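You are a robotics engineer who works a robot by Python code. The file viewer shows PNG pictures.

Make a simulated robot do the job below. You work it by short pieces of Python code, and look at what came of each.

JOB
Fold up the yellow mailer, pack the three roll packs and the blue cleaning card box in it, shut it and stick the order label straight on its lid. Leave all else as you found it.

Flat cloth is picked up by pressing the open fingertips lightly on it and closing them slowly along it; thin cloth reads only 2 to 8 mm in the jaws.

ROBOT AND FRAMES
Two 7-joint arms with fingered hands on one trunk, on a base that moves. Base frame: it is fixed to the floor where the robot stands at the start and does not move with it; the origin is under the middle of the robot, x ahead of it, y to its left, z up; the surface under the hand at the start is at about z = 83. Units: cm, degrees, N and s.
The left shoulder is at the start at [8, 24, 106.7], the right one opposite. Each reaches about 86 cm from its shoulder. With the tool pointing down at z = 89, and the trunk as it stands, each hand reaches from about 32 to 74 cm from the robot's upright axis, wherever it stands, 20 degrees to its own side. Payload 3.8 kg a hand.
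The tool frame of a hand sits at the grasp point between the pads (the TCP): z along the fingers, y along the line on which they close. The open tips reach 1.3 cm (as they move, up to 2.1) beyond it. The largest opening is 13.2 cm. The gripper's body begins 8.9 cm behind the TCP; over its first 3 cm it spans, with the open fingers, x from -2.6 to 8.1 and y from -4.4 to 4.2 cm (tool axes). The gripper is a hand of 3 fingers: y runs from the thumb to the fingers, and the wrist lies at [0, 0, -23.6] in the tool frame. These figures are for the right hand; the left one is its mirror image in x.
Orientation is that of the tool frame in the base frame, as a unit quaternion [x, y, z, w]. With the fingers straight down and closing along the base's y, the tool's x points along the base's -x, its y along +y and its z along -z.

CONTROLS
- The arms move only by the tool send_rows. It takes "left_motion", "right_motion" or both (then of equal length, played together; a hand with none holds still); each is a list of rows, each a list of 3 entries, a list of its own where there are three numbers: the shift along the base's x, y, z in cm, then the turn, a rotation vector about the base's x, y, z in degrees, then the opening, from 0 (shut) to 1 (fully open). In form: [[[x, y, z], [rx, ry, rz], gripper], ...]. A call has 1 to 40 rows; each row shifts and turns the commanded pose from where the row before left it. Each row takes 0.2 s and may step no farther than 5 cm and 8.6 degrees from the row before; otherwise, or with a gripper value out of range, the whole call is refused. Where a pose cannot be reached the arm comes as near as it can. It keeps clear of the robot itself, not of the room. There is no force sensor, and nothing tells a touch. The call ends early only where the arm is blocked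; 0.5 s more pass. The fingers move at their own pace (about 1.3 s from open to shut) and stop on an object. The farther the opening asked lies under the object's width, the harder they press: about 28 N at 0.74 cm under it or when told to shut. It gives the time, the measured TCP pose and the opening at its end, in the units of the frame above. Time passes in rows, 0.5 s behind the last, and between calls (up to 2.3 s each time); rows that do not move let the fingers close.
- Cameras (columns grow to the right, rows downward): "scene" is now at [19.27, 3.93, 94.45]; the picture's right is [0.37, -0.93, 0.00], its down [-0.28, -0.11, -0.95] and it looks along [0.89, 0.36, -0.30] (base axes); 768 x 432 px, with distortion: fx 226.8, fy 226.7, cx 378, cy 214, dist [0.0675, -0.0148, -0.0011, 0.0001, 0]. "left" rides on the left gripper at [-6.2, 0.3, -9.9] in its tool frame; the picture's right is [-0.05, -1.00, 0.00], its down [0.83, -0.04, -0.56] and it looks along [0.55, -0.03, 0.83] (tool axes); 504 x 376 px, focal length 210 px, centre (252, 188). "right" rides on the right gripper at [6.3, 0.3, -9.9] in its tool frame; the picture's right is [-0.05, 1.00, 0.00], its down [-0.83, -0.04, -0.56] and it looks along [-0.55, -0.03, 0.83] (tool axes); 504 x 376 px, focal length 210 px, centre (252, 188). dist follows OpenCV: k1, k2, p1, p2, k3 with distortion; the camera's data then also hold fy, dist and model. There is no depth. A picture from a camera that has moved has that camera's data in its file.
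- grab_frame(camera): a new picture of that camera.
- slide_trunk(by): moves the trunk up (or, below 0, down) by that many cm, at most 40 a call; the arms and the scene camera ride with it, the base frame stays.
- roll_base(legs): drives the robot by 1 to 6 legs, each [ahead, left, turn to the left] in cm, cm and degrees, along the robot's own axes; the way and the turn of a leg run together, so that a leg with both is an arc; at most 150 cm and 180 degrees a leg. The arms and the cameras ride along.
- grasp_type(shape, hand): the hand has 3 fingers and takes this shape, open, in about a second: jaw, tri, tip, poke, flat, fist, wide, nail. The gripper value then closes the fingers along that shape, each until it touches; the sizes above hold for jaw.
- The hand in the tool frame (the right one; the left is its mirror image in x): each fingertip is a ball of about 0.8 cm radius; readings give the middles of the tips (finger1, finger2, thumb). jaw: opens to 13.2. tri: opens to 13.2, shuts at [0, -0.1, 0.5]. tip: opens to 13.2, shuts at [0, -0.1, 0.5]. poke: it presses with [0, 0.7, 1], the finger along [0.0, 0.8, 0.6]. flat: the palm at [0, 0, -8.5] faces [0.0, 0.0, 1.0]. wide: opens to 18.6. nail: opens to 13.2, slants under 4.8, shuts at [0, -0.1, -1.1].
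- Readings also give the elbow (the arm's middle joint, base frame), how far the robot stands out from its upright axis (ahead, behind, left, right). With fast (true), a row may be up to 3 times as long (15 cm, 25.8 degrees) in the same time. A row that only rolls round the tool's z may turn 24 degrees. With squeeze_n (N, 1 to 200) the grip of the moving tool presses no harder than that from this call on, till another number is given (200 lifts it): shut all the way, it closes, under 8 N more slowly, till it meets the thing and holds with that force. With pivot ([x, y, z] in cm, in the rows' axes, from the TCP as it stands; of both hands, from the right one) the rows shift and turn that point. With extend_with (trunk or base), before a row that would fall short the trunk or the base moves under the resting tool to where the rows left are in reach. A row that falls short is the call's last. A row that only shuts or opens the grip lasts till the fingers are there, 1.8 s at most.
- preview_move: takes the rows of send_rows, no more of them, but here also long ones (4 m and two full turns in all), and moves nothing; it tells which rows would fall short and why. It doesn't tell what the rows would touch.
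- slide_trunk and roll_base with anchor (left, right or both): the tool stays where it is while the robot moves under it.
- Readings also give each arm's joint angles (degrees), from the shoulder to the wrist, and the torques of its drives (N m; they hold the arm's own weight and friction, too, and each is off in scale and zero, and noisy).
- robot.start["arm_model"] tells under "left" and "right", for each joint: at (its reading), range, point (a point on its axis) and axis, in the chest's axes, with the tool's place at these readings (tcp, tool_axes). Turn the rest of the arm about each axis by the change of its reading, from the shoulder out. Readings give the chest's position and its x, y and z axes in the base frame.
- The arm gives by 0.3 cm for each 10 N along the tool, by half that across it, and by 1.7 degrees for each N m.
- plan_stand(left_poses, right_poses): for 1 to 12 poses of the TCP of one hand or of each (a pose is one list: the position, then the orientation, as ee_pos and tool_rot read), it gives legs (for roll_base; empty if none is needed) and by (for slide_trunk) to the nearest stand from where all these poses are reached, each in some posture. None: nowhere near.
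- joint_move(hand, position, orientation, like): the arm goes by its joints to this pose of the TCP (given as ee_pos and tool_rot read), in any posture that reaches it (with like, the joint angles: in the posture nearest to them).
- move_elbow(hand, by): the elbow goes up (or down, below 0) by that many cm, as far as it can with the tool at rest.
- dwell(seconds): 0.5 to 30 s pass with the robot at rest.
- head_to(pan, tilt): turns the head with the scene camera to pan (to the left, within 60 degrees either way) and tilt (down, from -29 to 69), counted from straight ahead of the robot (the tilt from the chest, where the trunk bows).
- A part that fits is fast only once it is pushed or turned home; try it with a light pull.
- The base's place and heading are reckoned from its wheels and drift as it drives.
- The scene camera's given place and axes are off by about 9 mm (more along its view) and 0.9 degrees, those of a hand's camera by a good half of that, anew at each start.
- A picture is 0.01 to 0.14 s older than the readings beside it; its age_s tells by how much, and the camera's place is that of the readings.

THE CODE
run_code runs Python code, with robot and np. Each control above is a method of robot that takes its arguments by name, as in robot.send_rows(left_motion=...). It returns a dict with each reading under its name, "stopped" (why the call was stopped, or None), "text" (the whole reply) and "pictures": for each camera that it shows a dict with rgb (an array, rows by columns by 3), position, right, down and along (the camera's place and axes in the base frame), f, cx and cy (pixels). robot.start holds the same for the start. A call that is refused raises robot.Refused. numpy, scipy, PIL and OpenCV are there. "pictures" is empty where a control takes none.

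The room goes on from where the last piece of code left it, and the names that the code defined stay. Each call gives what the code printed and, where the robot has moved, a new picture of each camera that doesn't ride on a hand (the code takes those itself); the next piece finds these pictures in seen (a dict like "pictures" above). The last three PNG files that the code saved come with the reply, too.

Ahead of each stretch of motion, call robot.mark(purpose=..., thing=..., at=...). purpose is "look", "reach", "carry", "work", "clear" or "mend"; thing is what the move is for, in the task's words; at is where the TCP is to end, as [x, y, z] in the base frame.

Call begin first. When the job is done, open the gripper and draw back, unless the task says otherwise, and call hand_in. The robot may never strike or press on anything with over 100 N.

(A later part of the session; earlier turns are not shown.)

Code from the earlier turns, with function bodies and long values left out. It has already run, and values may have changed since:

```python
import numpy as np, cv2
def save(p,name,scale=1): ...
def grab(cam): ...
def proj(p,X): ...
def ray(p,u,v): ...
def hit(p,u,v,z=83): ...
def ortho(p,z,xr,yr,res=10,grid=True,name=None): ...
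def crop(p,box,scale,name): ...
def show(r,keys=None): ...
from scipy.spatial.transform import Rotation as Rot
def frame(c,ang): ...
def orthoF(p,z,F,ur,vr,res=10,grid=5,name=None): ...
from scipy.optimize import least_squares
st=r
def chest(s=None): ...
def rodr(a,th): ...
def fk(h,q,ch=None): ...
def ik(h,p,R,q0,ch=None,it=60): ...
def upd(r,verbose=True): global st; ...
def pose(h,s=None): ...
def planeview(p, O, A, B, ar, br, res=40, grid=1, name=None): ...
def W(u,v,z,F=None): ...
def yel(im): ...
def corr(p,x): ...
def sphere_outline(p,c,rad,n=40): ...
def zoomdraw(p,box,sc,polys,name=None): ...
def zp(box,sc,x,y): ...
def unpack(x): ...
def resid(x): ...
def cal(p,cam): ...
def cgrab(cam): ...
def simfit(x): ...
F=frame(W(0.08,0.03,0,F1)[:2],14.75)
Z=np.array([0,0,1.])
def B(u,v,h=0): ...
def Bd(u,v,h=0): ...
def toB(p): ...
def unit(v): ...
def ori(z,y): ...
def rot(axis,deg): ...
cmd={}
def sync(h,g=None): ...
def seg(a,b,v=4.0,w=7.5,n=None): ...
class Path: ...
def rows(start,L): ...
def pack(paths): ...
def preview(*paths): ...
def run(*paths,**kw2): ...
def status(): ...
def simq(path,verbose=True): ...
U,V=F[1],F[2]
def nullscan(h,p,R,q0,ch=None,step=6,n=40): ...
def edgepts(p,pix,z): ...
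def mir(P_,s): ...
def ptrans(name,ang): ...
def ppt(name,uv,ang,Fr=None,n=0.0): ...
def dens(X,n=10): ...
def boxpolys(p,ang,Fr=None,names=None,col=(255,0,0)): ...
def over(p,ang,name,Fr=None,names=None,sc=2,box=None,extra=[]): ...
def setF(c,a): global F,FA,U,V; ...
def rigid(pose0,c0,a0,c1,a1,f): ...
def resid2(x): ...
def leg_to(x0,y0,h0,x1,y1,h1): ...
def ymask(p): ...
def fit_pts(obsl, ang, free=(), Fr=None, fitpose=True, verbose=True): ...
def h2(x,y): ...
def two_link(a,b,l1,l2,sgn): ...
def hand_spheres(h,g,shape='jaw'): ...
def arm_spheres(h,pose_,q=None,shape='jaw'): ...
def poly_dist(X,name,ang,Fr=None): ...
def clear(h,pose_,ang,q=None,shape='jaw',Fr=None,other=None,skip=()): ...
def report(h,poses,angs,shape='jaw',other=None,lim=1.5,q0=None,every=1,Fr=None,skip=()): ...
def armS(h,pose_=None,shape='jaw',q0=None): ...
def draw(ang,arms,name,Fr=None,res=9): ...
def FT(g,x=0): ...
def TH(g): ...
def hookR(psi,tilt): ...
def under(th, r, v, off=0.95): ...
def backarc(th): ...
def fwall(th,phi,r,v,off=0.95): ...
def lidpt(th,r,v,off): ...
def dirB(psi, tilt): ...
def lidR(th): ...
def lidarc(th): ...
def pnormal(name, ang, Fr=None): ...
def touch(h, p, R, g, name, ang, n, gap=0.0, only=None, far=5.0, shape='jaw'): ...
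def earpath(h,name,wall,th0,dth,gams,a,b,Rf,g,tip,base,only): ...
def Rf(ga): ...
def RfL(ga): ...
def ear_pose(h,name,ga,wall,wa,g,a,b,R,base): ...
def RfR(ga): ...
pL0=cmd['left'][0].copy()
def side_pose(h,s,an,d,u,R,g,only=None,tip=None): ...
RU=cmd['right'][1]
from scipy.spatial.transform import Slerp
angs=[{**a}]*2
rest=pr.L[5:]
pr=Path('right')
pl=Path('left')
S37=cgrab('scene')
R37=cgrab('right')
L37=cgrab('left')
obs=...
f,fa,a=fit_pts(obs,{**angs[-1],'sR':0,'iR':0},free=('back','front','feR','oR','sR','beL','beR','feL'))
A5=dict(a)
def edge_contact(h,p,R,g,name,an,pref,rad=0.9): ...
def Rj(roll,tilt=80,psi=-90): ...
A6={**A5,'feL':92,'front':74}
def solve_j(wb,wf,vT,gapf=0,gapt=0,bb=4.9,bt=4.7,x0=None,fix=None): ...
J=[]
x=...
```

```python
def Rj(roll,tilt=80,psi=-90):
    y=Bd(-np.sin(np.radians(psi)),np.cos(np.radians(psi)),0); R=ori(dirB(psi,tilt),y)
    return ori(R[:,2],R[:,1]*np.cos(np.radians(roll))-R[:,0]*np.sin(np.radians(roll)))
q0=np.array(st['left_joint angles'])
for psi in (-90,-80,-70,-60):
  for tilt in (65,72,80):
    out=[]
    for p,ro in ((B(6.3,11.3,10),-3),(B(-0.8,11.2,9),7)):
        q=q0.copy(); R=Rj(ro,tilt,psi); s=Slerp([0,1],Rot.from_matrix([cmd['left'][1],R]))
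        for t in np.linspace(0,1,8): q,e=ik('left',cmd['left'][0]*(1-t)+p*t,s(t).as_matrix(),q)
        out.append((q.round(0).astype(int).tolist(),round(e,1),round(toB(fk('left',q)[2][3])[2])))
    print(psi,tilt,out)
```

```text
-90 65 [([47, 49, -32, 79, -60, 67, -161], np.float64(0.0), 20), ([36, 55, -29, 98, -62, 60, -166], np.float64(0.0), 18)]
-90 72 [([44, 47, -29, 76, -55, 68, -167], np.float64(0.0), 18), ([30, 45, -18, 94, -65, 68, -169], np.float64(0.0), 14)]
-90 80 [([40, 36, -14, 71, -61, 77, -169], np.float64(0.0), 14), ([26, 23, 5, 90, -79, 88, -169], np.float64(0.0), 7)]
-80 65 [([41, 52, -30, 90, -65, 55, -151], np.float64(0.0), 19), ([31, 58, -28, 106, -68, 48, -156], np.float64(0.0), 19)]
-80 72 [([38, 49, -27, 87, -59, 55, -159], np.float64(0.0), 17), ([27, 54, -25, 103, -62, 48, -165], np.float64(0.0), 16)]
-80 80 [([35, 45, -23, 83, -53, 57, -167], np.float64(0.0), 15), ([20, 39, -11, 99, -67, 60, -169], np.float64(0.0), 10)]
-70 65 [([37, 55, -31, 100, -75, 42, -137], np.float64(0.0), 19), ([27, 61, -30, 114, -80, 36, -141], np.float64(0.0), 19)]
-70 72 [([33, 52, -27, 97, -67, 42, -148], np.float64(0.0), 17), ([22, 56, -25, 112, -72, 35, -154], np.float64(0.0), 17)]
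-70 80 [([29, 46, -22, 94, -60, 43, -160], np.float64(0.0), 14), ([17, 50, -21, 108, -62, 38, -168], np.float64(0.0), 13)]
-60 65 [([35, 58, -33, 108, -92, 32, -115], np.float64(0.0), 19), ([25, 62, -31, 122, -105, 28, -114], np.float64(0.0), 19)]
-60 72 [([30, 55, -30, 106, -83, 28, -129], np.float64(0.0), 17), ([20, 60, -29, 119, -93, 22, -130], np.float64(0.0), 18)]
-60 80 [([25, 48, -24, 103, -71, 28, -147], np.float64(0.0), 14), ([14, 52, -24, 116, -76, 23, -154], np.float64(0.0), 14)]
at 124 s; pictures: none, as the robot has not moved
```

```python
def edge_contact(h,p,R,g,name,an,pref,rad=0.9):
    s=1 if name.endswith('L') else -1; su=-1 if name.startswith('f') else 1
    bs=np.linspace(0,8.03,60); aa=np.interp(bs,[0,5.57,8.03],[7.98,7.58,6.38])
    E=ppt(name,np.c_[su*(8.333+aa),s*(12.8+bs)],an)
    c,r_,tag=hand_spheres(h,g,'jaw'); k=[i for i,t in enumerate(tag) if t.startswith(pref)]
    C=c[k]; C=np.vstack([np.linspace(C[i],C[i+1],6) for i in range(len(C)-1)]); X=p+C@R.T
    D=np.linalg.norm(X[:,None]-E[None],axis=2); i,j=np.unravel_index(D.argmin(),D.shape)
    up=(ppt(name,(su*9.33,s*13),an)-ppt(name,(su*8.33,s*13),an))[0]
    sg=1 if (X[i]-E[j])@up>0 else -1
    w=np.exp(-(D-D.min())/0.02); b=(w.sum(0)@bs)/w.sum()
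    return sg*D.min()-rad,b,C[i,2]
_Rj=Rj
Rj=lambda roll: _Rj(roll,75,-75)
J=[];x=np.array([6,10,0.85,-2.])
for wb,ro,vT in ((34,-4,12.8),(44,-2,12.7),(55,0,12.5),(66,1,12.2)):
    ps,an,x=solve_j(wb,74,vT,x0=x,fix=(0.85,ro)); J.append((ps,an))
for wb,wf,vT in ((74,74,11.8),(80,80,11.5),(85,85,11.3),(89,89,11.2),(92,92,11.2)):
    ps,an,x=solve_j(wb,wf,vT,x0=x); J.append((ps,an))
pl=Path('left'); RPn=cmd['left'][1]
pl.by(Z*0.45,n=1); pl.by(Bd(0.3,0,0.1),g=0.2,n=1); pl.by(Bd(0.8,0.6,0.8),g=0.4,n=1)
p1=toB(pl.L[-1][0]); print(p1)
pl.curve([B(-7,12.5,10.5),B(-3,16,14),B(4,15.5,14),J[0][0][0]+Bd(1.2,0.3,1.4)],J[0][0][1],0.85,v=3.6)
n1=len(pl.L)
for j in J[:-1]: pl.to(*j[0],n=1)
angs=[A5,{**A5,'feL':150},{**A6,'feL':120}]+[A6]*(n1-3)+[j[1] for j in J[:-1]]
q=report('left',pl.L,angs,lim=1.5,other=armS('right',cmd['right']))
preview(pl)
```

```text
34 74 TCP [ 6.58 10.58] g 0.85 roll -4 [0.  4.9 0.5] [ 2.94  8.03 -1.14]
44 74 TCP [ 4.95 11.04] g 0.85 roll -2 [0.  4.9 0.5] [ 2.28  7.99 -0.99]
55 74 TCP [ 3.03 11.22] g 0.85 roll 0 [0.  4.9 0.5] [ 1.91  6.77 -1.14]
66 74 TCP [ 1.14 11.06] g 0.85 roll 1 [-0.   4.9  0.2] [ 1.48  5.54 -1.44]
74 74 TCP [0.08 9.95] g 0.79 roll 7.9 [ 0.   4.9 -0.4] [ 0.    4.7  -2.08]
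80 80 TCP [0.08 9.57] g 0.58 roll 8.5 [ 0.    4.9  -0.89] [ 0.    4.7  -2.06]
85 85 TCP [0.04 9.18] g 0.39 roll 9.2 [ 0.    4.9  -1.26] [ 0.    4.7  -2.15]
89 89 TCP [0.16 8.85] g 0.26 roll 10.1 [ 0.    4.9  -1.54] [ 0.    4.7  -2.23]
92 92 TCP [0.21 8.58] g 0.17 roll 11.2 [ 0.    4.9  -1.68] [ 0.    4.7  -2.19]
[-7.86523004 10.6726917   6.05      ]
0 [-9.  10.1  5.2] q [42, 62, -42, 117, -84, 61, -136]  {'front': (-0.45, 'thd'), 'feL': (-0.4, 'f1d')}
1 [-8.7 10.1  5.2] q [43, 62, -42, 116, -83, 61, -137]  {'front': (0.39, 'thd'), 'feL': (-0.77, 'f1d')}
2 [-7.9 10.7  6. ] q [44, 62, -41, 115, -81, 62, -138]  {'front': (-0.08, 'thd'), 'feL': (-0.84, 'f1d')}
3 [-6.7 12.1  8.9] q [40, 66, -36, 115, -75, 59, -141]  {'front': (-0.4, 'thd'), 'feL': (-0.83, 'f2d')}
4 [-4.6 13.5 11.1] q [37, 67, -31, 112, -68, 58, -144]  {}
5 [-1.8 14.5 12.5] q [36, 66, -28, 107, -63, 57, -148]  {}
6 [ 1.5 14.8 13.2] q [35, 62, -26, 101, -60, 55, -151]  {}
7 [ 4.8 14.4 13. ] q [36, 57, -25, 94, -58, 54, -154]  {'beL': (0.93, 'f2d')}
8 [ 7.8 13.1 12. ] q [36, 51, -24, 88, -57, 51, -157]  {}
9 [ 6.6 12.8 10.6] q [34, 51, -25, 90, -57, 50, -158]  {'beL': (-0.04, 'f2d')}
10 [ 5.  12.7 11. ] q [32, 52, -24, 95, -58, 48, -158]  {'beL': (-0.02, 'f2d')}
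11 [ 3.  12.5 11.2] q [29, 54, -23, 100, -59, 46, -158]  {'beL': (0.01, 'f2d')}
12 [ 1.1 12.2 11.1] q [26, 55, -23, 104, -60, 44, -158]  {'feL': (1.36, 'thd'), 'beL': (0.0, 'f2d')}
13 [ 0.1 11.8  9.9] q [24, 53, -22, 105, -62, 44, -165]  {'feL': (-0.07, 'thd'), 'beL': (0.0, 'f2d')}
14 [ 0.1 11.5  9.6] q [24, 53, -23, 105, -63, 44, -166]  {'feL': (-0.11, 'thm'), 'beL': (-0.07, 'f2d')}
15 [ 0.  11.3  9.2] q [24, 52, -23, 105, -63, 44, -167]  {'feL': (-0.15, 'thm'), 'beL': (-0.13, 'f2d')}
16 [ 0.2 11.2  8.8] q [24, 52, -23, 104, -63, 44, -168]  {'feL': (-0.18, 'thm'), 'beL': (-0.07, 'f2d')}
17 rows: every row is in reach
left fingertips at the last pose, as now bent (base frame): [[33.0, 8.0, 93.0], [32.7, 8.9, 90.7], [31.1, 7.8, 91.6]]
at 124 s; pictures: scene
```

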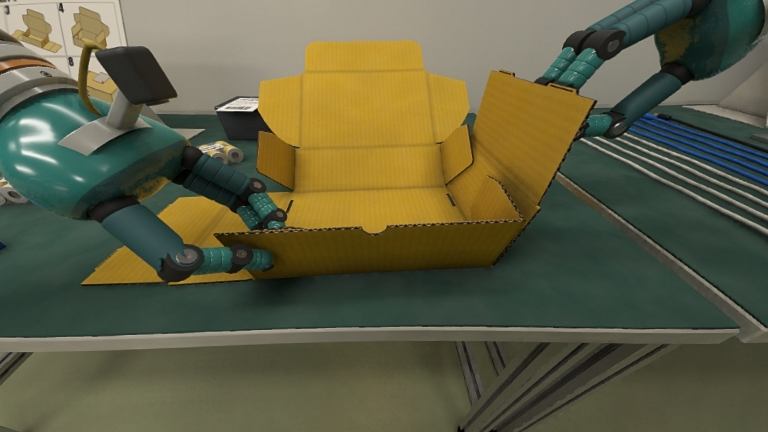

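```python
Rj=lambda roll: _Rj(roll,74,-71)
J=[];x=np.array([6,10,0.85,-2.])
for wb,ro,vT in ((34,-3,10.2),(44,-1,10.2),(55,1,10.2),(66,4,10.2)):
    ps,an,x=solve_j(wb,74,vT,x0=x,fix=(0.82,ro)); J.append((ps,an))
for wb,wf,vT in ((74,74,10.3),(80,80,10.5),(85,85,10.7),(89,89,10.8),(92,92,10.9)):
    ps,an,x=solve_j(wb,wf,vT,x0=x); J.append((ps,an))
pl=Path('left'); RPn=cmd['left'][1]
pl.by(Z*0.45,n=1); angs=[A5]
for ga,wa,g,b in ((158,77,.13,3.2),(140,76,.27,3.4),(120,75,.38,3.6),(100,74,.44,3.8),(80,74,.48,4.0)):
    ps,an=ear_pose('left','feL',ga,'front',wa,g,5.3,b,RPn,A5); pl.to(*ps,n=1); angs.append({**an,'feL':max(ga,92)})
pl.curve([B(-8,17,10.5),B(-3,16.5,14.5),B(4,13,14.5),J[0][0][0]+Bd(1.0,0.3,1.4)],J[0][0][1],0.82,v=3.8)
n1=len(pl.L)
for j in J[:5]: pl.to(*j[0],n=1)
angs+=[A6]*(n1-6)+[j[1] for j in J[:5]]
q=report('left',pl.L,angs,lim=1.5,other=armS('right',cmd['right']))
q=report('left',[j[0] for j in J[5:]],[j[1] for j in J[5:]],lim=2,q0=q)
```

```text
34 74 TCP [7.46 9.93] g 0.82 roll -3 [-0.    4.9  -1.75] [ 2.95  8.03 -4.96]
44 74 TCP [ 5.8  10.37] g 0.82 roll -1 [ 0.   4.9 -1.6] [ 2.37  7.98 -4.28]
55 74 TCP [ 3.88 10.54] g 0.82 roll 1 [ 0.   4.9 -1.6] [ 1.97  6.75 -4.11]
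66 74 TCP [ 1.91 10.22] g 0.82 roll 4 [ 0.   4.9 -1.6] [ 1.1   5.52 -3.94]
74 74 TCP [-0.42  9.27] g 1.05 roll 9.7 [ 0.01  4.64 -1.26] [ 0.02  3.42 -4.22]
80 80 TCP [-0.42  9.04] g 1.05 roll 9.5 [-0.01  3.14 -0.53] [ 0.    2.42 -3.93]
85 85 TCP [-0.42  9.04] g 1.05 roll 9.5 [0.03 1.98 0.21] [ 0.06  1.61 -3.78]
89 89 TCP [-0.42  9.04] g 1.05 roll 9.5 [0.   1.23 0.5 ] [ 0.09  0.97 -3.78]
92 92 TCP [-0.42  9.04] g 1.05 roll 9.5 [-0.01  0.78  0.5 ] [ 0.06  0.49 -3.63]
0 [-9.  10.1  5.2] q [42, 62, -42, 117, -84, 61, -136]  {'front': (-0.45, 'thd'), 'feL': (-0.4, 'f1d')}
1 [-8.8 10.9  6.3] q [43, 64, -41, 117, -82, 62, -137]  {'front': (-0.2, 'thd'), 'feL': (0.0, 'f1d')}
2 [-8.9 11.8  6.5] q [42, 65, -40, 118, -80, 62, -138]  {'front': (0.51, 'thd'), 'feL': (0.0, 'f1d')}
3 [-9.1 13.3  6.7] q [40, 67, -39, 118, -78, 62, -141]  {'feL': (0.0, 'f1d')}
4 [-9.6 14.8  6.8] q [38, 70, -37, 118, -76, 62, -143]  {'feL': (0.0, 'f1d')}
5 [-10.3  16.2   6.7] q [35, 72, -36, 119, -74, 61, -145]  {'feL': (0.8, 'f1d')}
6 [-7.9 16.5  9.6] q [34, 73, -31, 117, -68, 59, -147]  {}
7 [-4.9 16.1 11.7] q [34, 71, -29, 113, -65, 57, -147]  {}
8 [-1.4 15.1 13. ] q [36, 68, -28, 108, -63, 54, -147]  {}
9 [ 2.  13.7 13.4] q [37, 63, -28, 103, -63, 51, -147]  {}
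10 [ 5.4 12.1 12.8] q [38, 57, -28, 98, -63, 47, -148]  {'beL': (1.2, 'f2d')}
11 [ 8.5 10.5 11.3] q [37, 50, -28, 92, -63, 43, -151]  {}
12 [ 7.5 10.2  9.9] q [35, 50, -29, 93, -63, 42, -152]  {'beL': (-0.17, 'f2d')}
13 [ 5.8 10.2 10.4] q [33, 52, -28, 98, -64, 40, -152]  {'beL': (-0.16, 'f2d')}
14 [ 3.9 10.2 10.5] q [31, 53, -28, 102, -66, 38, -152]  {'beL': (-0.15, 'f2d')}
15 [ 1.9 10.2 10.2] q [27, 54, -27, 106, -67, 36, -154]  {'feL': (0.9, 'thm'), 'beL': (-0.14, 'f2d')}
16 [-0.4 10.3  9.3] q [23, 55, -26, 110, -69, 35, -160]  {'feL': (-0.16, 'thp'), 'beL': (-0.11, 'f2d')}
0 [-0.4 10.5  9. ] q [23, 55, -26, 110, -68, 36, -161]  {'front': (0.89, 'thd'), 'back': (1.84, 'f2d'), 'lid': (1.88, 'f2d'), 'feL': (-0.19, 'thm'), 'beL': (-0.07, 'f2d'), 'wL': (1.76, 'f2d')}
1 [-0.4 10.7  9. ] q [23, 55, -26, 109, -68, 36, -161]  {'front': (0.19, 'thd'), 'back': (1.14, 'f2d'), 'lid': (1.22, 'f2d'), 'feL': (-0.14, 'thm'), 'beL': (0.03, 'f2d'), 'wL': (0.99, 'f2d')}
2 [-0.4 10.8  9. ] q [22, 55, -25, 109, -68, 36, -161]  {'front': (-0.38, 'thd'), 'back': (0.59, 'f2d'), 'lid': (0.57, 'f1d'), 'feL': (-0.11, 'thm'), 'beL': (0.03, 'f2d'), 'wL': (0.37, 'f2d')}
3 [-0.4 10.9  9. ] q [22, 55, -25, 109, -67, 36, -161]  {'front': (-0.8, 'thd'), 'back': (0.22, 'f2d'), 'lid': (0.02, 'f1d'), 'feL': (-0.11, 'thm'), 'beL': (-0.01, 'f2d'), 'wL': (-0.1, 'f2d')}
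at 124 s; pictures: none, as the robot has not moved
```

```python
Rj=lambda roll: _Rj(roll,73,-74)
J=[];x=np.array([6,10,0.85,-2.])
for wb,ro,vT in ((34,-3,10.6),(44,-1,10.6),(55,2,10.7),(66,5,10.8)):
    ps,an,x=solve_j(wb,74,vT,x0=x,fix=(0.8,ro)); J.append((ps,an))
for wb,wf,vT,x0 in ((74,74,10.8,[0.1,9.9,.75,8]),(80,80,10.8,[0.1,9.5,.55,8.5]),(85,85,10.8,[0.1,9.1,.37,9]),(89,89,10.8,[0.1,8.8,.24,10]),(92,92,10.8,[0.2,8.5,.15,11])):
    ps,an,x=solve_j(wb,wf,vT,x0=np.array(x0)); J.append((ps,an))
pl=Path('left')
pl.by(Z*0.45,n=1); angs=[A5]
for ga,wa,g,b in ((158,77,.13,3.2),(140,76,.27,3.4),(120,75,.38,3.6),(100,74,.44,3.8),(80,74,.48,4.0)):
    ps,an=ear_pose('left','feL',ga,'front',wa,g,5.0,b,RPn,A5); pl.to(*ps,n=1); angs.append({**an,'feL':max(ga,92)})
pl.curve([B(-8,17,10.5),B(-3,16.5,14.5),B(4,13,14.5),J[0][0][0]+Bd(1.0,0.3,1.4)],J[0][0][1],0.8,v=3.8)
n1=len(pl.L)
for j in J[:5]: pl.to(*j[0],n=1)
angs+=[A6]*(n1-6)+[j[1] for j in J[:5]]
q=report('left',pl.L,angs,lim=1.5,other=armS('right',cmd['right']))
q=report('left',[j[0] for j in J[5:]],[j[1] for j in J[5:]],lim=2,q0=q)
```

```text
34 74 TCP [7.29 9.95] g 0.8 roll -3 [ 0.    4.9  -1.44] [ 3.03  8.03 -4.11]
44 74 TCP [ 5.62 10.4 ] g 0.8 roll -1 [ 0.    4.9  -1.44] [ 2.32  8.   -3.43]
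55 74 TCP [ 3.64 10.49] g 0.8 roll 2 [ 0.    4.9  -1.29] [ 1.65  7.04 -3.09]
66 74 TCP [ 1.65 10.2 ] g 0.8 roll 5 [ 0.    4.9  -1.29] [ 0.73  5.59 -3.09]
74 74 TCP [0.44 9.59] g 0.75 roll 8.4 [-0.    4.9  -1.43] [ 0.    4.7  -3.08]
80 80 TCP [0.3  9.29] g 0.49 roll 9.0 [ 0.    4.9  -1.62] [ 0.   4.7 -2.8]
85 85 TCP [0.38 8.97] g 0.33 roll 9.7 [-0.    4.9  -1.86] [-0.    4.7  -2.83]
89 89 TCP [0.46 8.67] g 0.2 roll 10.6 [-0.    4.9  -1.98] [-0.    4.7  -2.72]
92 92 TCP [0.52 8.39] g 0.1 roll 11.7 [ 0.    4.9  -2.09] [ 0.    4.7  -2.77]
0 [-9.  10.1  5.2] q [42, 62, -42, 117, -84, 61, -136]  {'front': (-0.45, 'thd'), 'feL': (-0.4, 'f1d')}
1 [-8.8 10.9  6. ] q [42, 63, -41, 117, -82, 62, -137]  {'front': (-0.2, 'thd'), 'feL': (0.0, 'f1d')}
2 [-8.9 11.8  6.3] q [42, 65, -40, 117, -80, 62, -139]  {'front': (0.51, 'thd'), 'feL': (0.0, 'f1d')}
3 [-9.1 13.3  6.4] q [40, 67, -39, 117, -78, 62, -141]  {'feL': (0.0, 'f1d')}
4 [-9.5 14.8  6.5] q [38, 70, -37, 118, -76, 62, -143]  {'feL': (0.0, 'f1d')}
5 [-10.2  16.2   6.4] q [35, 72, -36, 119, -74, 61, -146]  {'feL': (0.8, 'f1d')}
6 [-8.  16.5  9.4] q [34, 73, -32, 116, -68, 59, -147]  {}
7 [-5.  16.1 11.6] q [35, 71, -29, 112, -64, 58, -148]  {}
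8 [-1.6 15.2 13. ] q [36, 68, -28, 107, -62, 56, -148]  {}
9 [ 1.8 13.9 13.4] q [38, 63, -28, 102, -62, 54, -148]  {}
10 [ 5.2 12.4 12.9] q [39, 57, -28, 96, -61, 50, -150]  {'beL': (1.16, 'f2d')}
11 [ 8.3 10.9 11.4] q [39, 50, -28, 90, -61, 47, -154]  {}
12 [ 7.3 10.6 10. ] q [37, 50, -28, 91, -61, 46, -155]  {'beL': (-0.15, 'f2d')}
13 [ 5.6 10.6 10.4] q [35, 52, -28, 95, -62, 44, -155]  {'beL': (-0.14, 'f2d')}
14 [ 3.6 10.7 10.5] q [31, 53, -27, 100, -63, 43, -156]  {'feL': (1.47, 'thm'), 'beL': (-0.11, 'f2d')}
15 [ 1.6 10.8 10.2] q [28, 55, -26, 104, -64, 41, -158]  {'feL': (0.57, 'thm'), 'beL': (-0.08, 'f2d')}
16 [ 0.4 10.8  9.6] q [26, 55, -26, 106, -65, 41, -161]  {'feL': (-0.16, 'thm'), 'beL': (-0.1, 'f2d')}
0 [ 0.3 10.8  9.3] q [25, 54, -26, 106, -65, 41, -162]  {'feL': (-0.15, 'thm'), 'beL': (-0.09, 'f2d')}
1 [ 0.4 10.8  9. ] q [25, 54, -26, 106, -65, 41, -164]  {'feL': (-0.17, 'thm'), 'beL': (-0.1, 'f2m')}
2 [ 0.5 10.8  8.7] q [25, 53, -26, 105, -66, 41, -165]  {'feL': (-0.2, 'thm'), 'beL': (-0.15, 'f2m')}
3 [ 0.5 10.8  8.4] q [25, 53, -25, 105, -66, 41, -166]  {'feL': (-0.22, 'thm'), 'beL': (-0.14, 'f2m')}
at 124 s; pictures: none, as the robot has not moved
```

```python
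pl.L=pl.L[:n1]
robot.mark(purpose='reach',thing='left ears of the yellow mailer, to hold both walls upright',at=pl.L[-1][0].tolist())
run(pl)
S38=cgrab('scene'); R38=cgrab('right'); L38=cgrab('left')
over(S38,A6,'s.png'); over(R38,A6,'r.png'); over(L38,A6,'l.png')
```

```text
t 126.9 rows 12 stopped: None
  left box [ 8.42 11.01 11.22] meas-cmd [ 0.13  0.11 -0.13] drot [ 0.1 -0.  -0. ] w 10.23 tips [[-1.15, 6.08, 0.49], [1.21, 5.94, 0.53], [-0.03, -6.81, 0.28]] q [38.7, 49.7, -27.5, 88.5, -61.3, 48.3, -154.2]
  right box [ -1.94 -17.22  13.67] meas-cmd [ 0.08  0.13 -0.09] drot [ 0.1  0.2 -0.5] w 0.36 tips [[1.19, 0.97, 0.44], [-1.13, 0.93, 0.42], [0.05, -1.08, 0.41]] q [39.0, 43.5, -7.0, 99.0, 95.9, -92.3, -53.0]
at 127 s; pictures: scene, s.png, r.png, l.png
```

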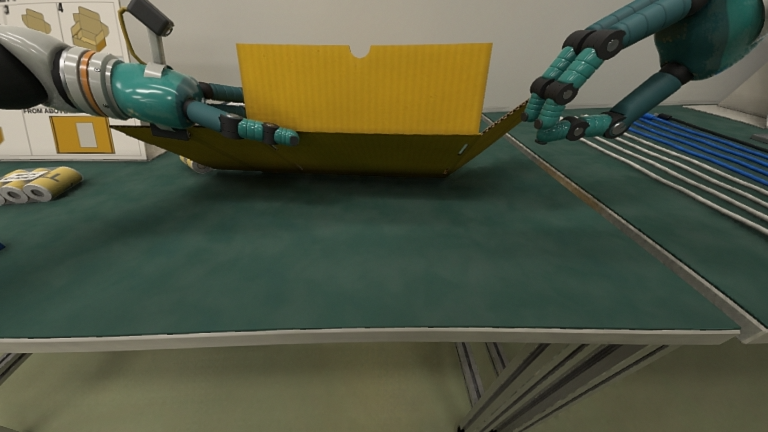

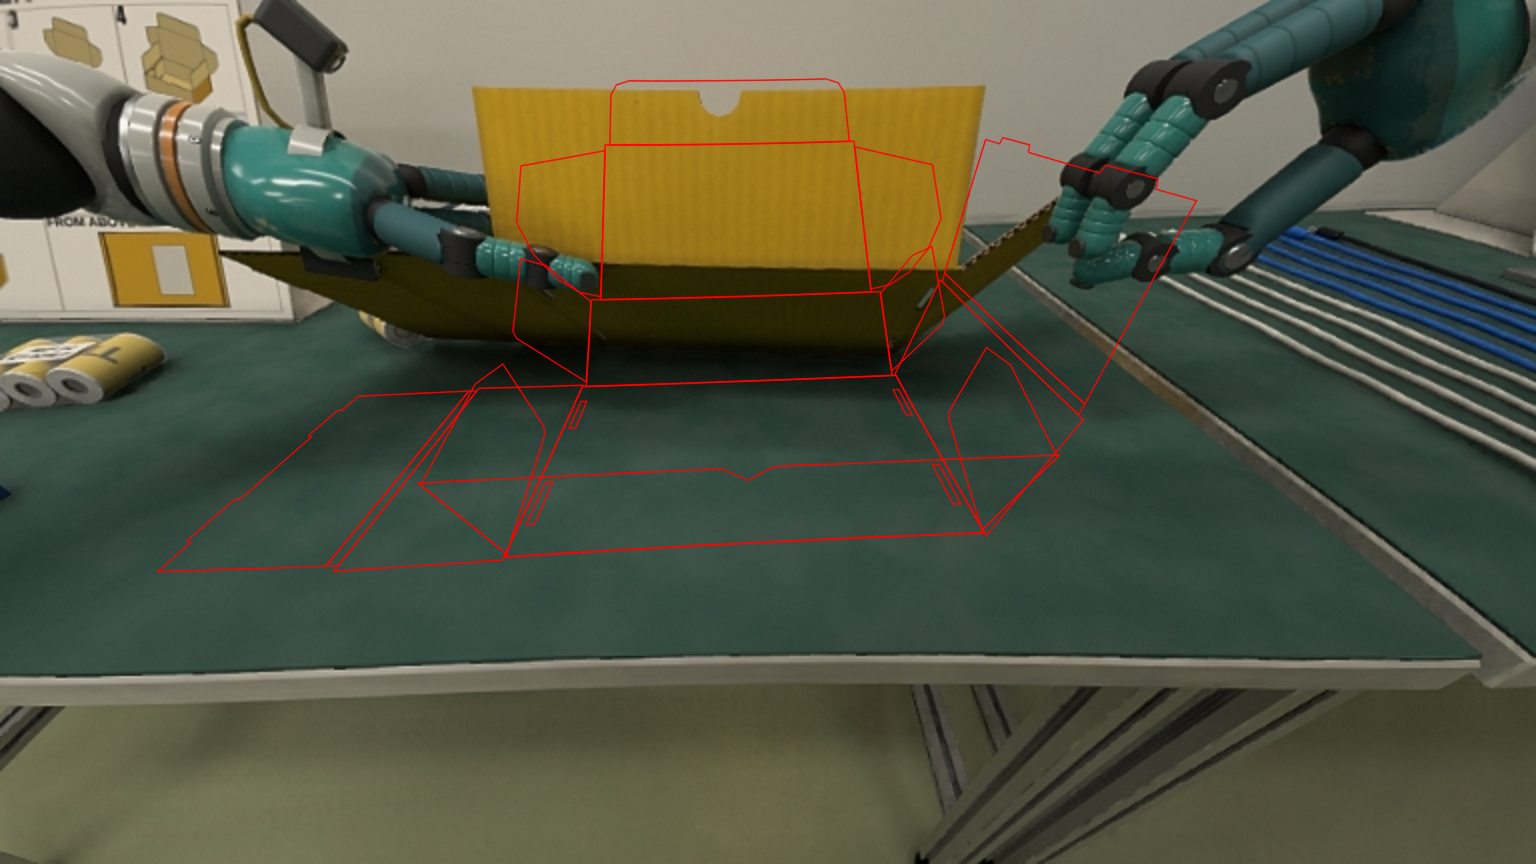

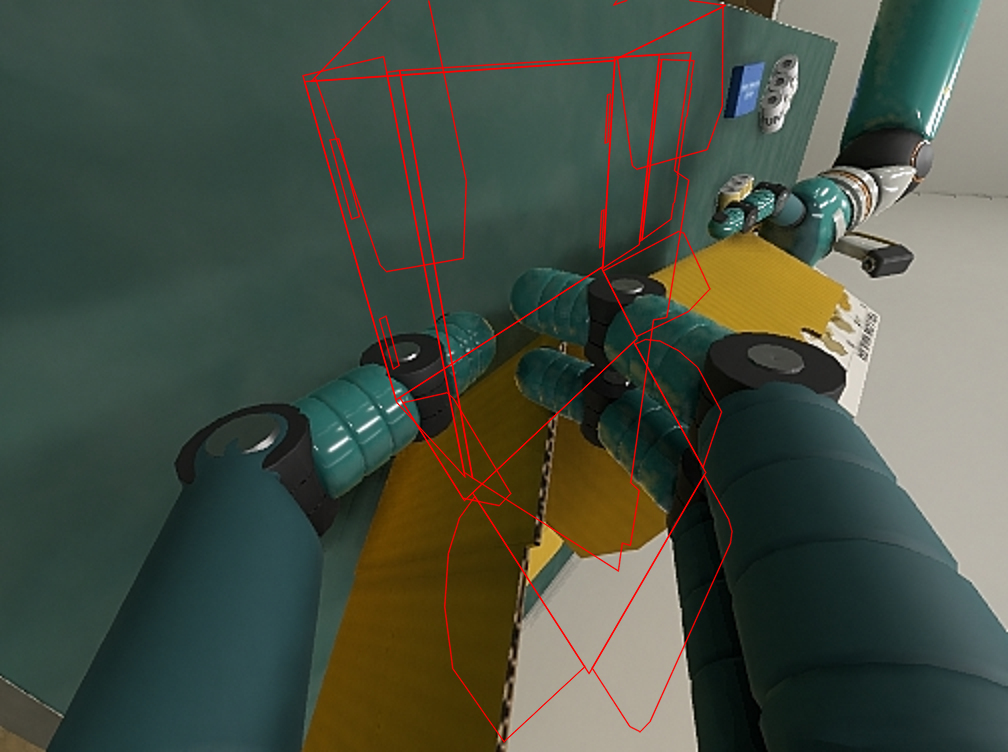

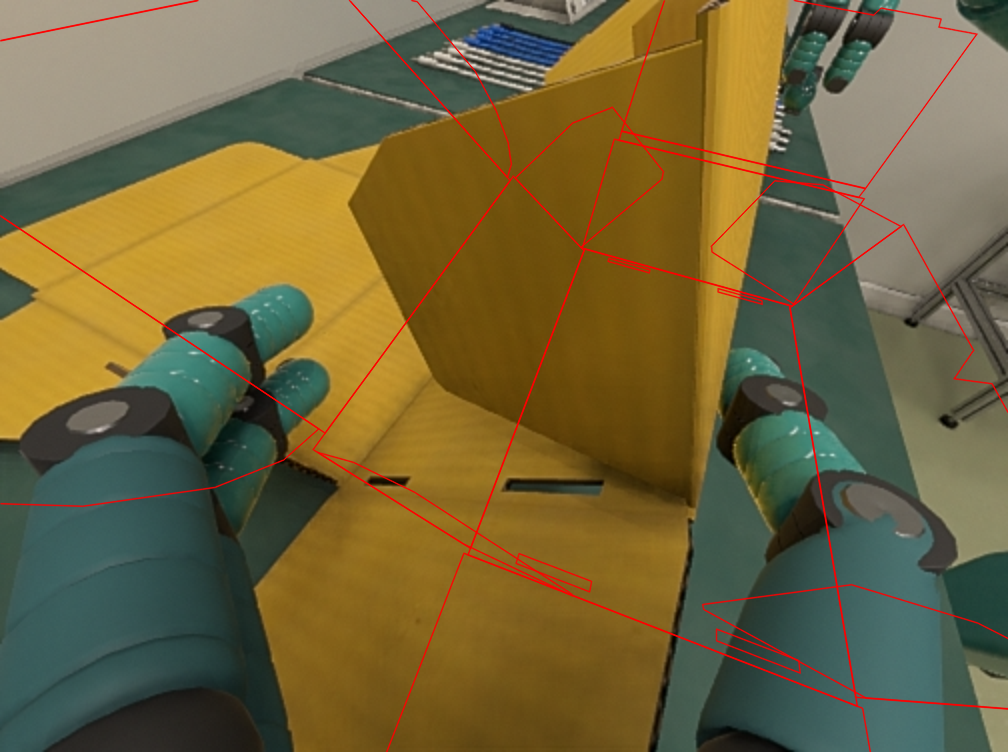

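```python
obs=[(S38,'front',(-16.4656,12.8),h2(473,87)),(S38,'front',(-16.4656,-12.8),h2(985,86)),(S38,'front',(-8.33,-12.8),h2(960,268)),(S38,'iL',(-7.88,29.87),h2(220,253)),
 (S38,'base',(8.33,-13.1),h2(893,349)),(S38,'base',(-4.46,-12.47),h2(927,298)),
 (L38,'base',(-6.17,12.47),h2(602,486)),(L38,'base',(-2.76,12.47),h2(505,484)),(L38,'base',(2.76,12.47),h2(408,481)),(L38,'base',(6.17,12.47),h2(370,481)),
 (L38,'oL',(-8.534,13.1),h2(692,518)),(L38,'oL',(8.534,13.1),h2(337,487)),(L38,'feL',(-14.7086,20.833),h2(350,205)),(L38,'feL',(-15.9134,18.3732),h2(383,138)),(L38,'feL',(-16.315,12.8),h2(701,42)),(L38,'feL',(-8.85,20.72),h2(438,385)),
 (L38,'lid',(32.881,-12),h2(312,160)),(L38,'lid',(32.881,12),h2(35,297))]
g0=frame(F[0][:2]+8*U[:2],11)
f,fa,a=fit_pts(obs[:-2],{**A6,'pitch':35,'front':65,'oR':45,'back':35,'oL':0},free=('pitch','front','feL','oL'),Fr=g0)
a['back']=a['pitch']; print(f[0],fa)
over(S38,a,'s.png',Fr=f); over(R38,a,'r.png',Fr=f); over(L38,a,'l.png',Fr=f)
```

```text
du,dv,da [-2.7   0.53 -7.89] {'pitch': np.float64(43.9), 'front': np.float64(69.0), 'feL': np.float64(102.2), 'oL': np.float64(0.4)} res [ 0.1  3.4 -1.2  3.4 -2.9  3.4 -1.8 -0.1 -1.5  3.  -0.6  1.9  0.5  0.7
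  1.1 -0.4  0.6 -1.1 -1.  -2.   0.9 -0.5 -0.3 -0.3 -1.7 -1.1  0.2  0.1
 -0.2 -0.2  0.1 -0.5]
[38.98736679 -1.1002736   0.        ] 3.1097792658621666
at 127 s; pictures: s.png, r.png, l.png
```

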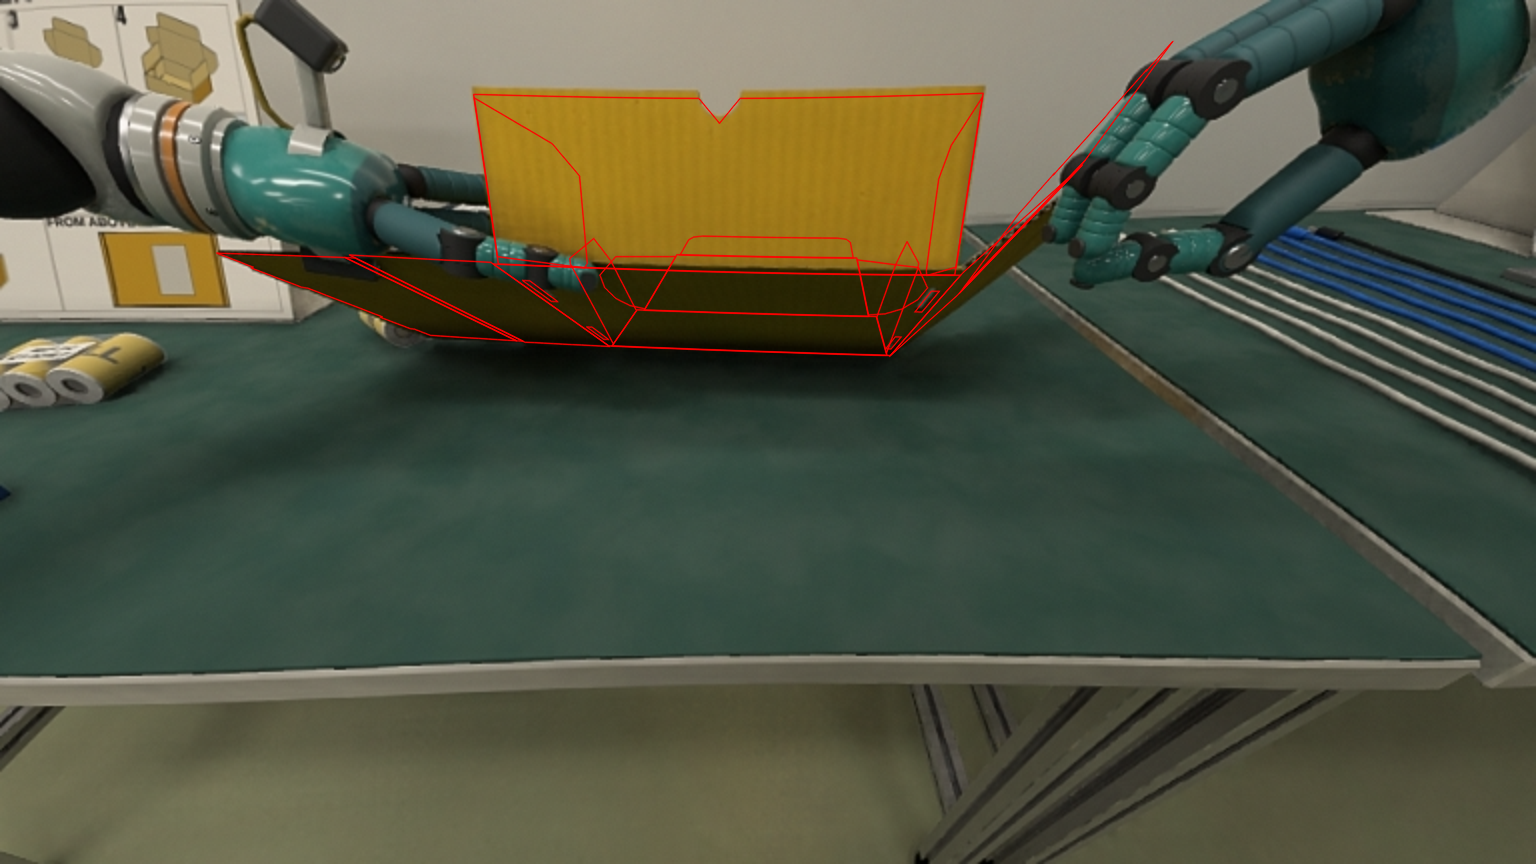

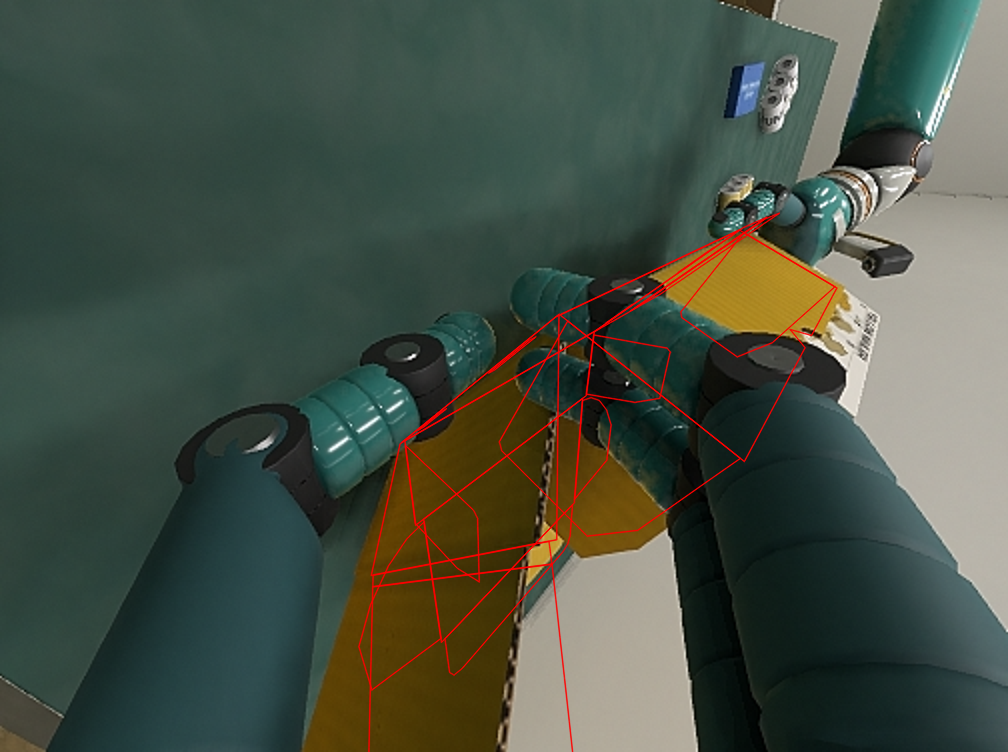

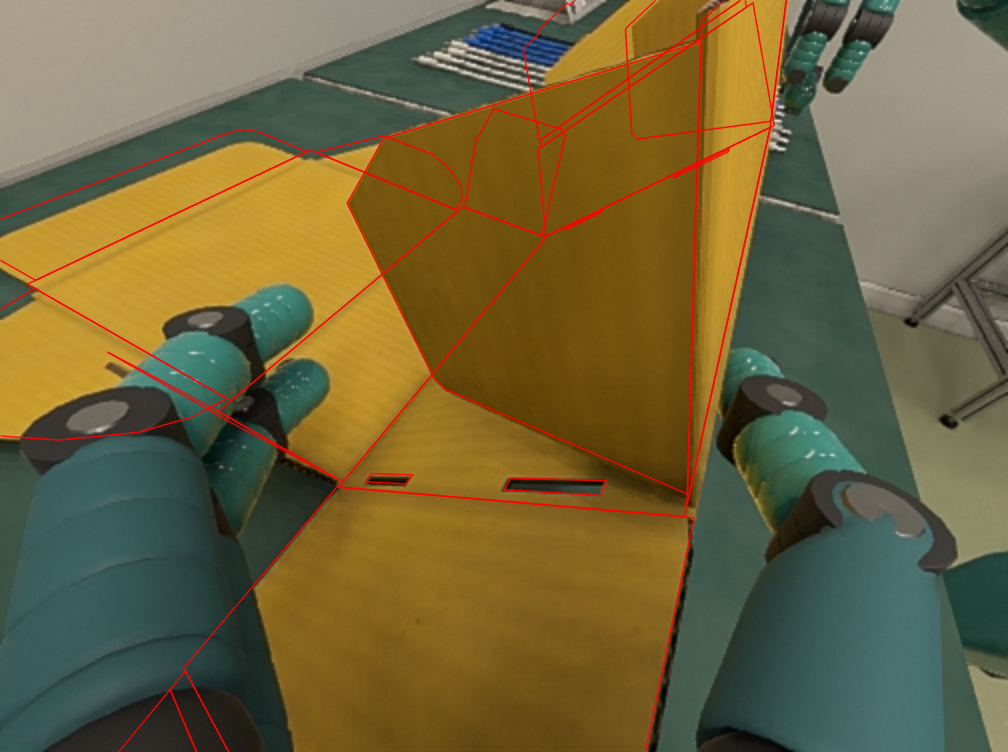

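```python
obs+=[(R38,'oR',(-8.534,-21.28),h2(527,547)),(R38,'oR',(-8.534,-13.1),h2(563,345)),(R38,'feR',(-14.7086,-20.833),h2(578,556)),(R38,'feR',(-15.9134,-18.3732),h2(638,550)),(R38,'iR',(-8.05,-25.5),h2(506,720))]
f,fa,a=fit_pts(obs[:-1],{**a,'oR':38,'sR':5,'lid':0,'feR':77},free=('pitch','front','feL','oR','feR','back'),Fr=f)
setF(f[0][:2],fa); AT=dict(a); print(F[0],fa); status()
for h in ('left','right'):
    c=clear(h,pose(h)[:2]+(cmd[h][2],),AT,np.array(st[h+'_joint angles'])); print(h,{k:v for k,v in c.items() if v[0]<3})
p,R=pose('left')[:2]
for t in st['left_fingertips'] if 'left_fingertips' in st else []: print(t)
print([k for k in st.keys()])
draw(AT,[armS('left',cmd['left']),armS('right',cmd['right'])],'d.png'); over(R38,AT,'r.png'); over(S38,AT,'s.png')
```

```text
du,dv,da [ 0.18 -0.03  0.77] {'pitch': np.float64(43.9), 'front': np.float64(69.0), 'feL': np.float64(102.5), 'oR': np.float64(38.4), 'feR': np.float64(78.0), 'back': np.float64(43.1)} res [  0.5   3.4  -1.8   3.2  -2.9   2.2  -3.1   0.5  -2.3   2.1  -0.8   0.8
   0.7  -0.4   1.2  -0.9   0.3  -0.9  -1.5  -1.5   1.1  -2.3  -0.9   0.4
  -2.1  -1.4  -0.1  -0.3   0.   -0.8   0.   -1.   -2.6   0.4  -1.7   1.3
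   0.3  -2.   -3.2 -11.   -1.5  -0.5  -4.5  -1.8]
[39.16885811 -1.12264509  0.        ] 3.875088047172813
  left box [ 1.6  10.82 11.22] meas-cmd [ 0.11  0.12 -0.13] drot [ 0.1 -0.  -0. ] w 10.23 tips [[-1.15, 6.08, 0.49], [1.21, 5.94, 0.53], [-0.03, -6.81, 0.28]] q [38.7, 49.7, -27.5, 88.5, -61.3, 48.3, -154.2]
  right box [ -5.13 -18.48  13.67] meas-cmd [ 0.06  0.14 -0.09] drot [ 0.1  0.2 -0.5] w 0.36 tips [[1.19, 0.97, 0.44], [-1.13, 0.93, 0.42], [0.05, -1.08, 0.41]] q [39.0, 43.5, -7.0, 99.0, 95.9, -92.3, -53.0]
left {'base': (-0.68, 'thd'), 'front': (-0.64, 'thd'), 'feL': (1.3, 'thm'), 'beL': (2.2, 'f2d'), 'oL': (-1.22, 'block'), 'sL': (-1.12, 'block'), 'iL': (-1.12, 'block')}
right {'oR': (1.27, 'f2d')}
[-1.15, 6.08, 0.49]
[1.21, 5.94, 0.53]
[-0.03, -6.81, 0.28]
['stopped', 'text', 't', 'left_ee_pos', 'left_tool_rot', 'left_grip_width', 'left_shape', 'left_fingertips', 'left_joint angles', 'left_joint torques', 'left_elbow', 'right_ee_pos', 'right_tool_rot', 'right_grip_width', 'right_shape', 'right_fingertips', 'right_joint angles', 'right_joint torques', 'right_elbow', "left joints allow a turn about the tool's z of", 'trunk travel left (down, up)', 'robot x, y, heading', 'stands out', 'chest position', 'chest axes', 'head pan, tilt', 'pictures']
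at 127 s; pictures: d.png, r.png, s.png
```

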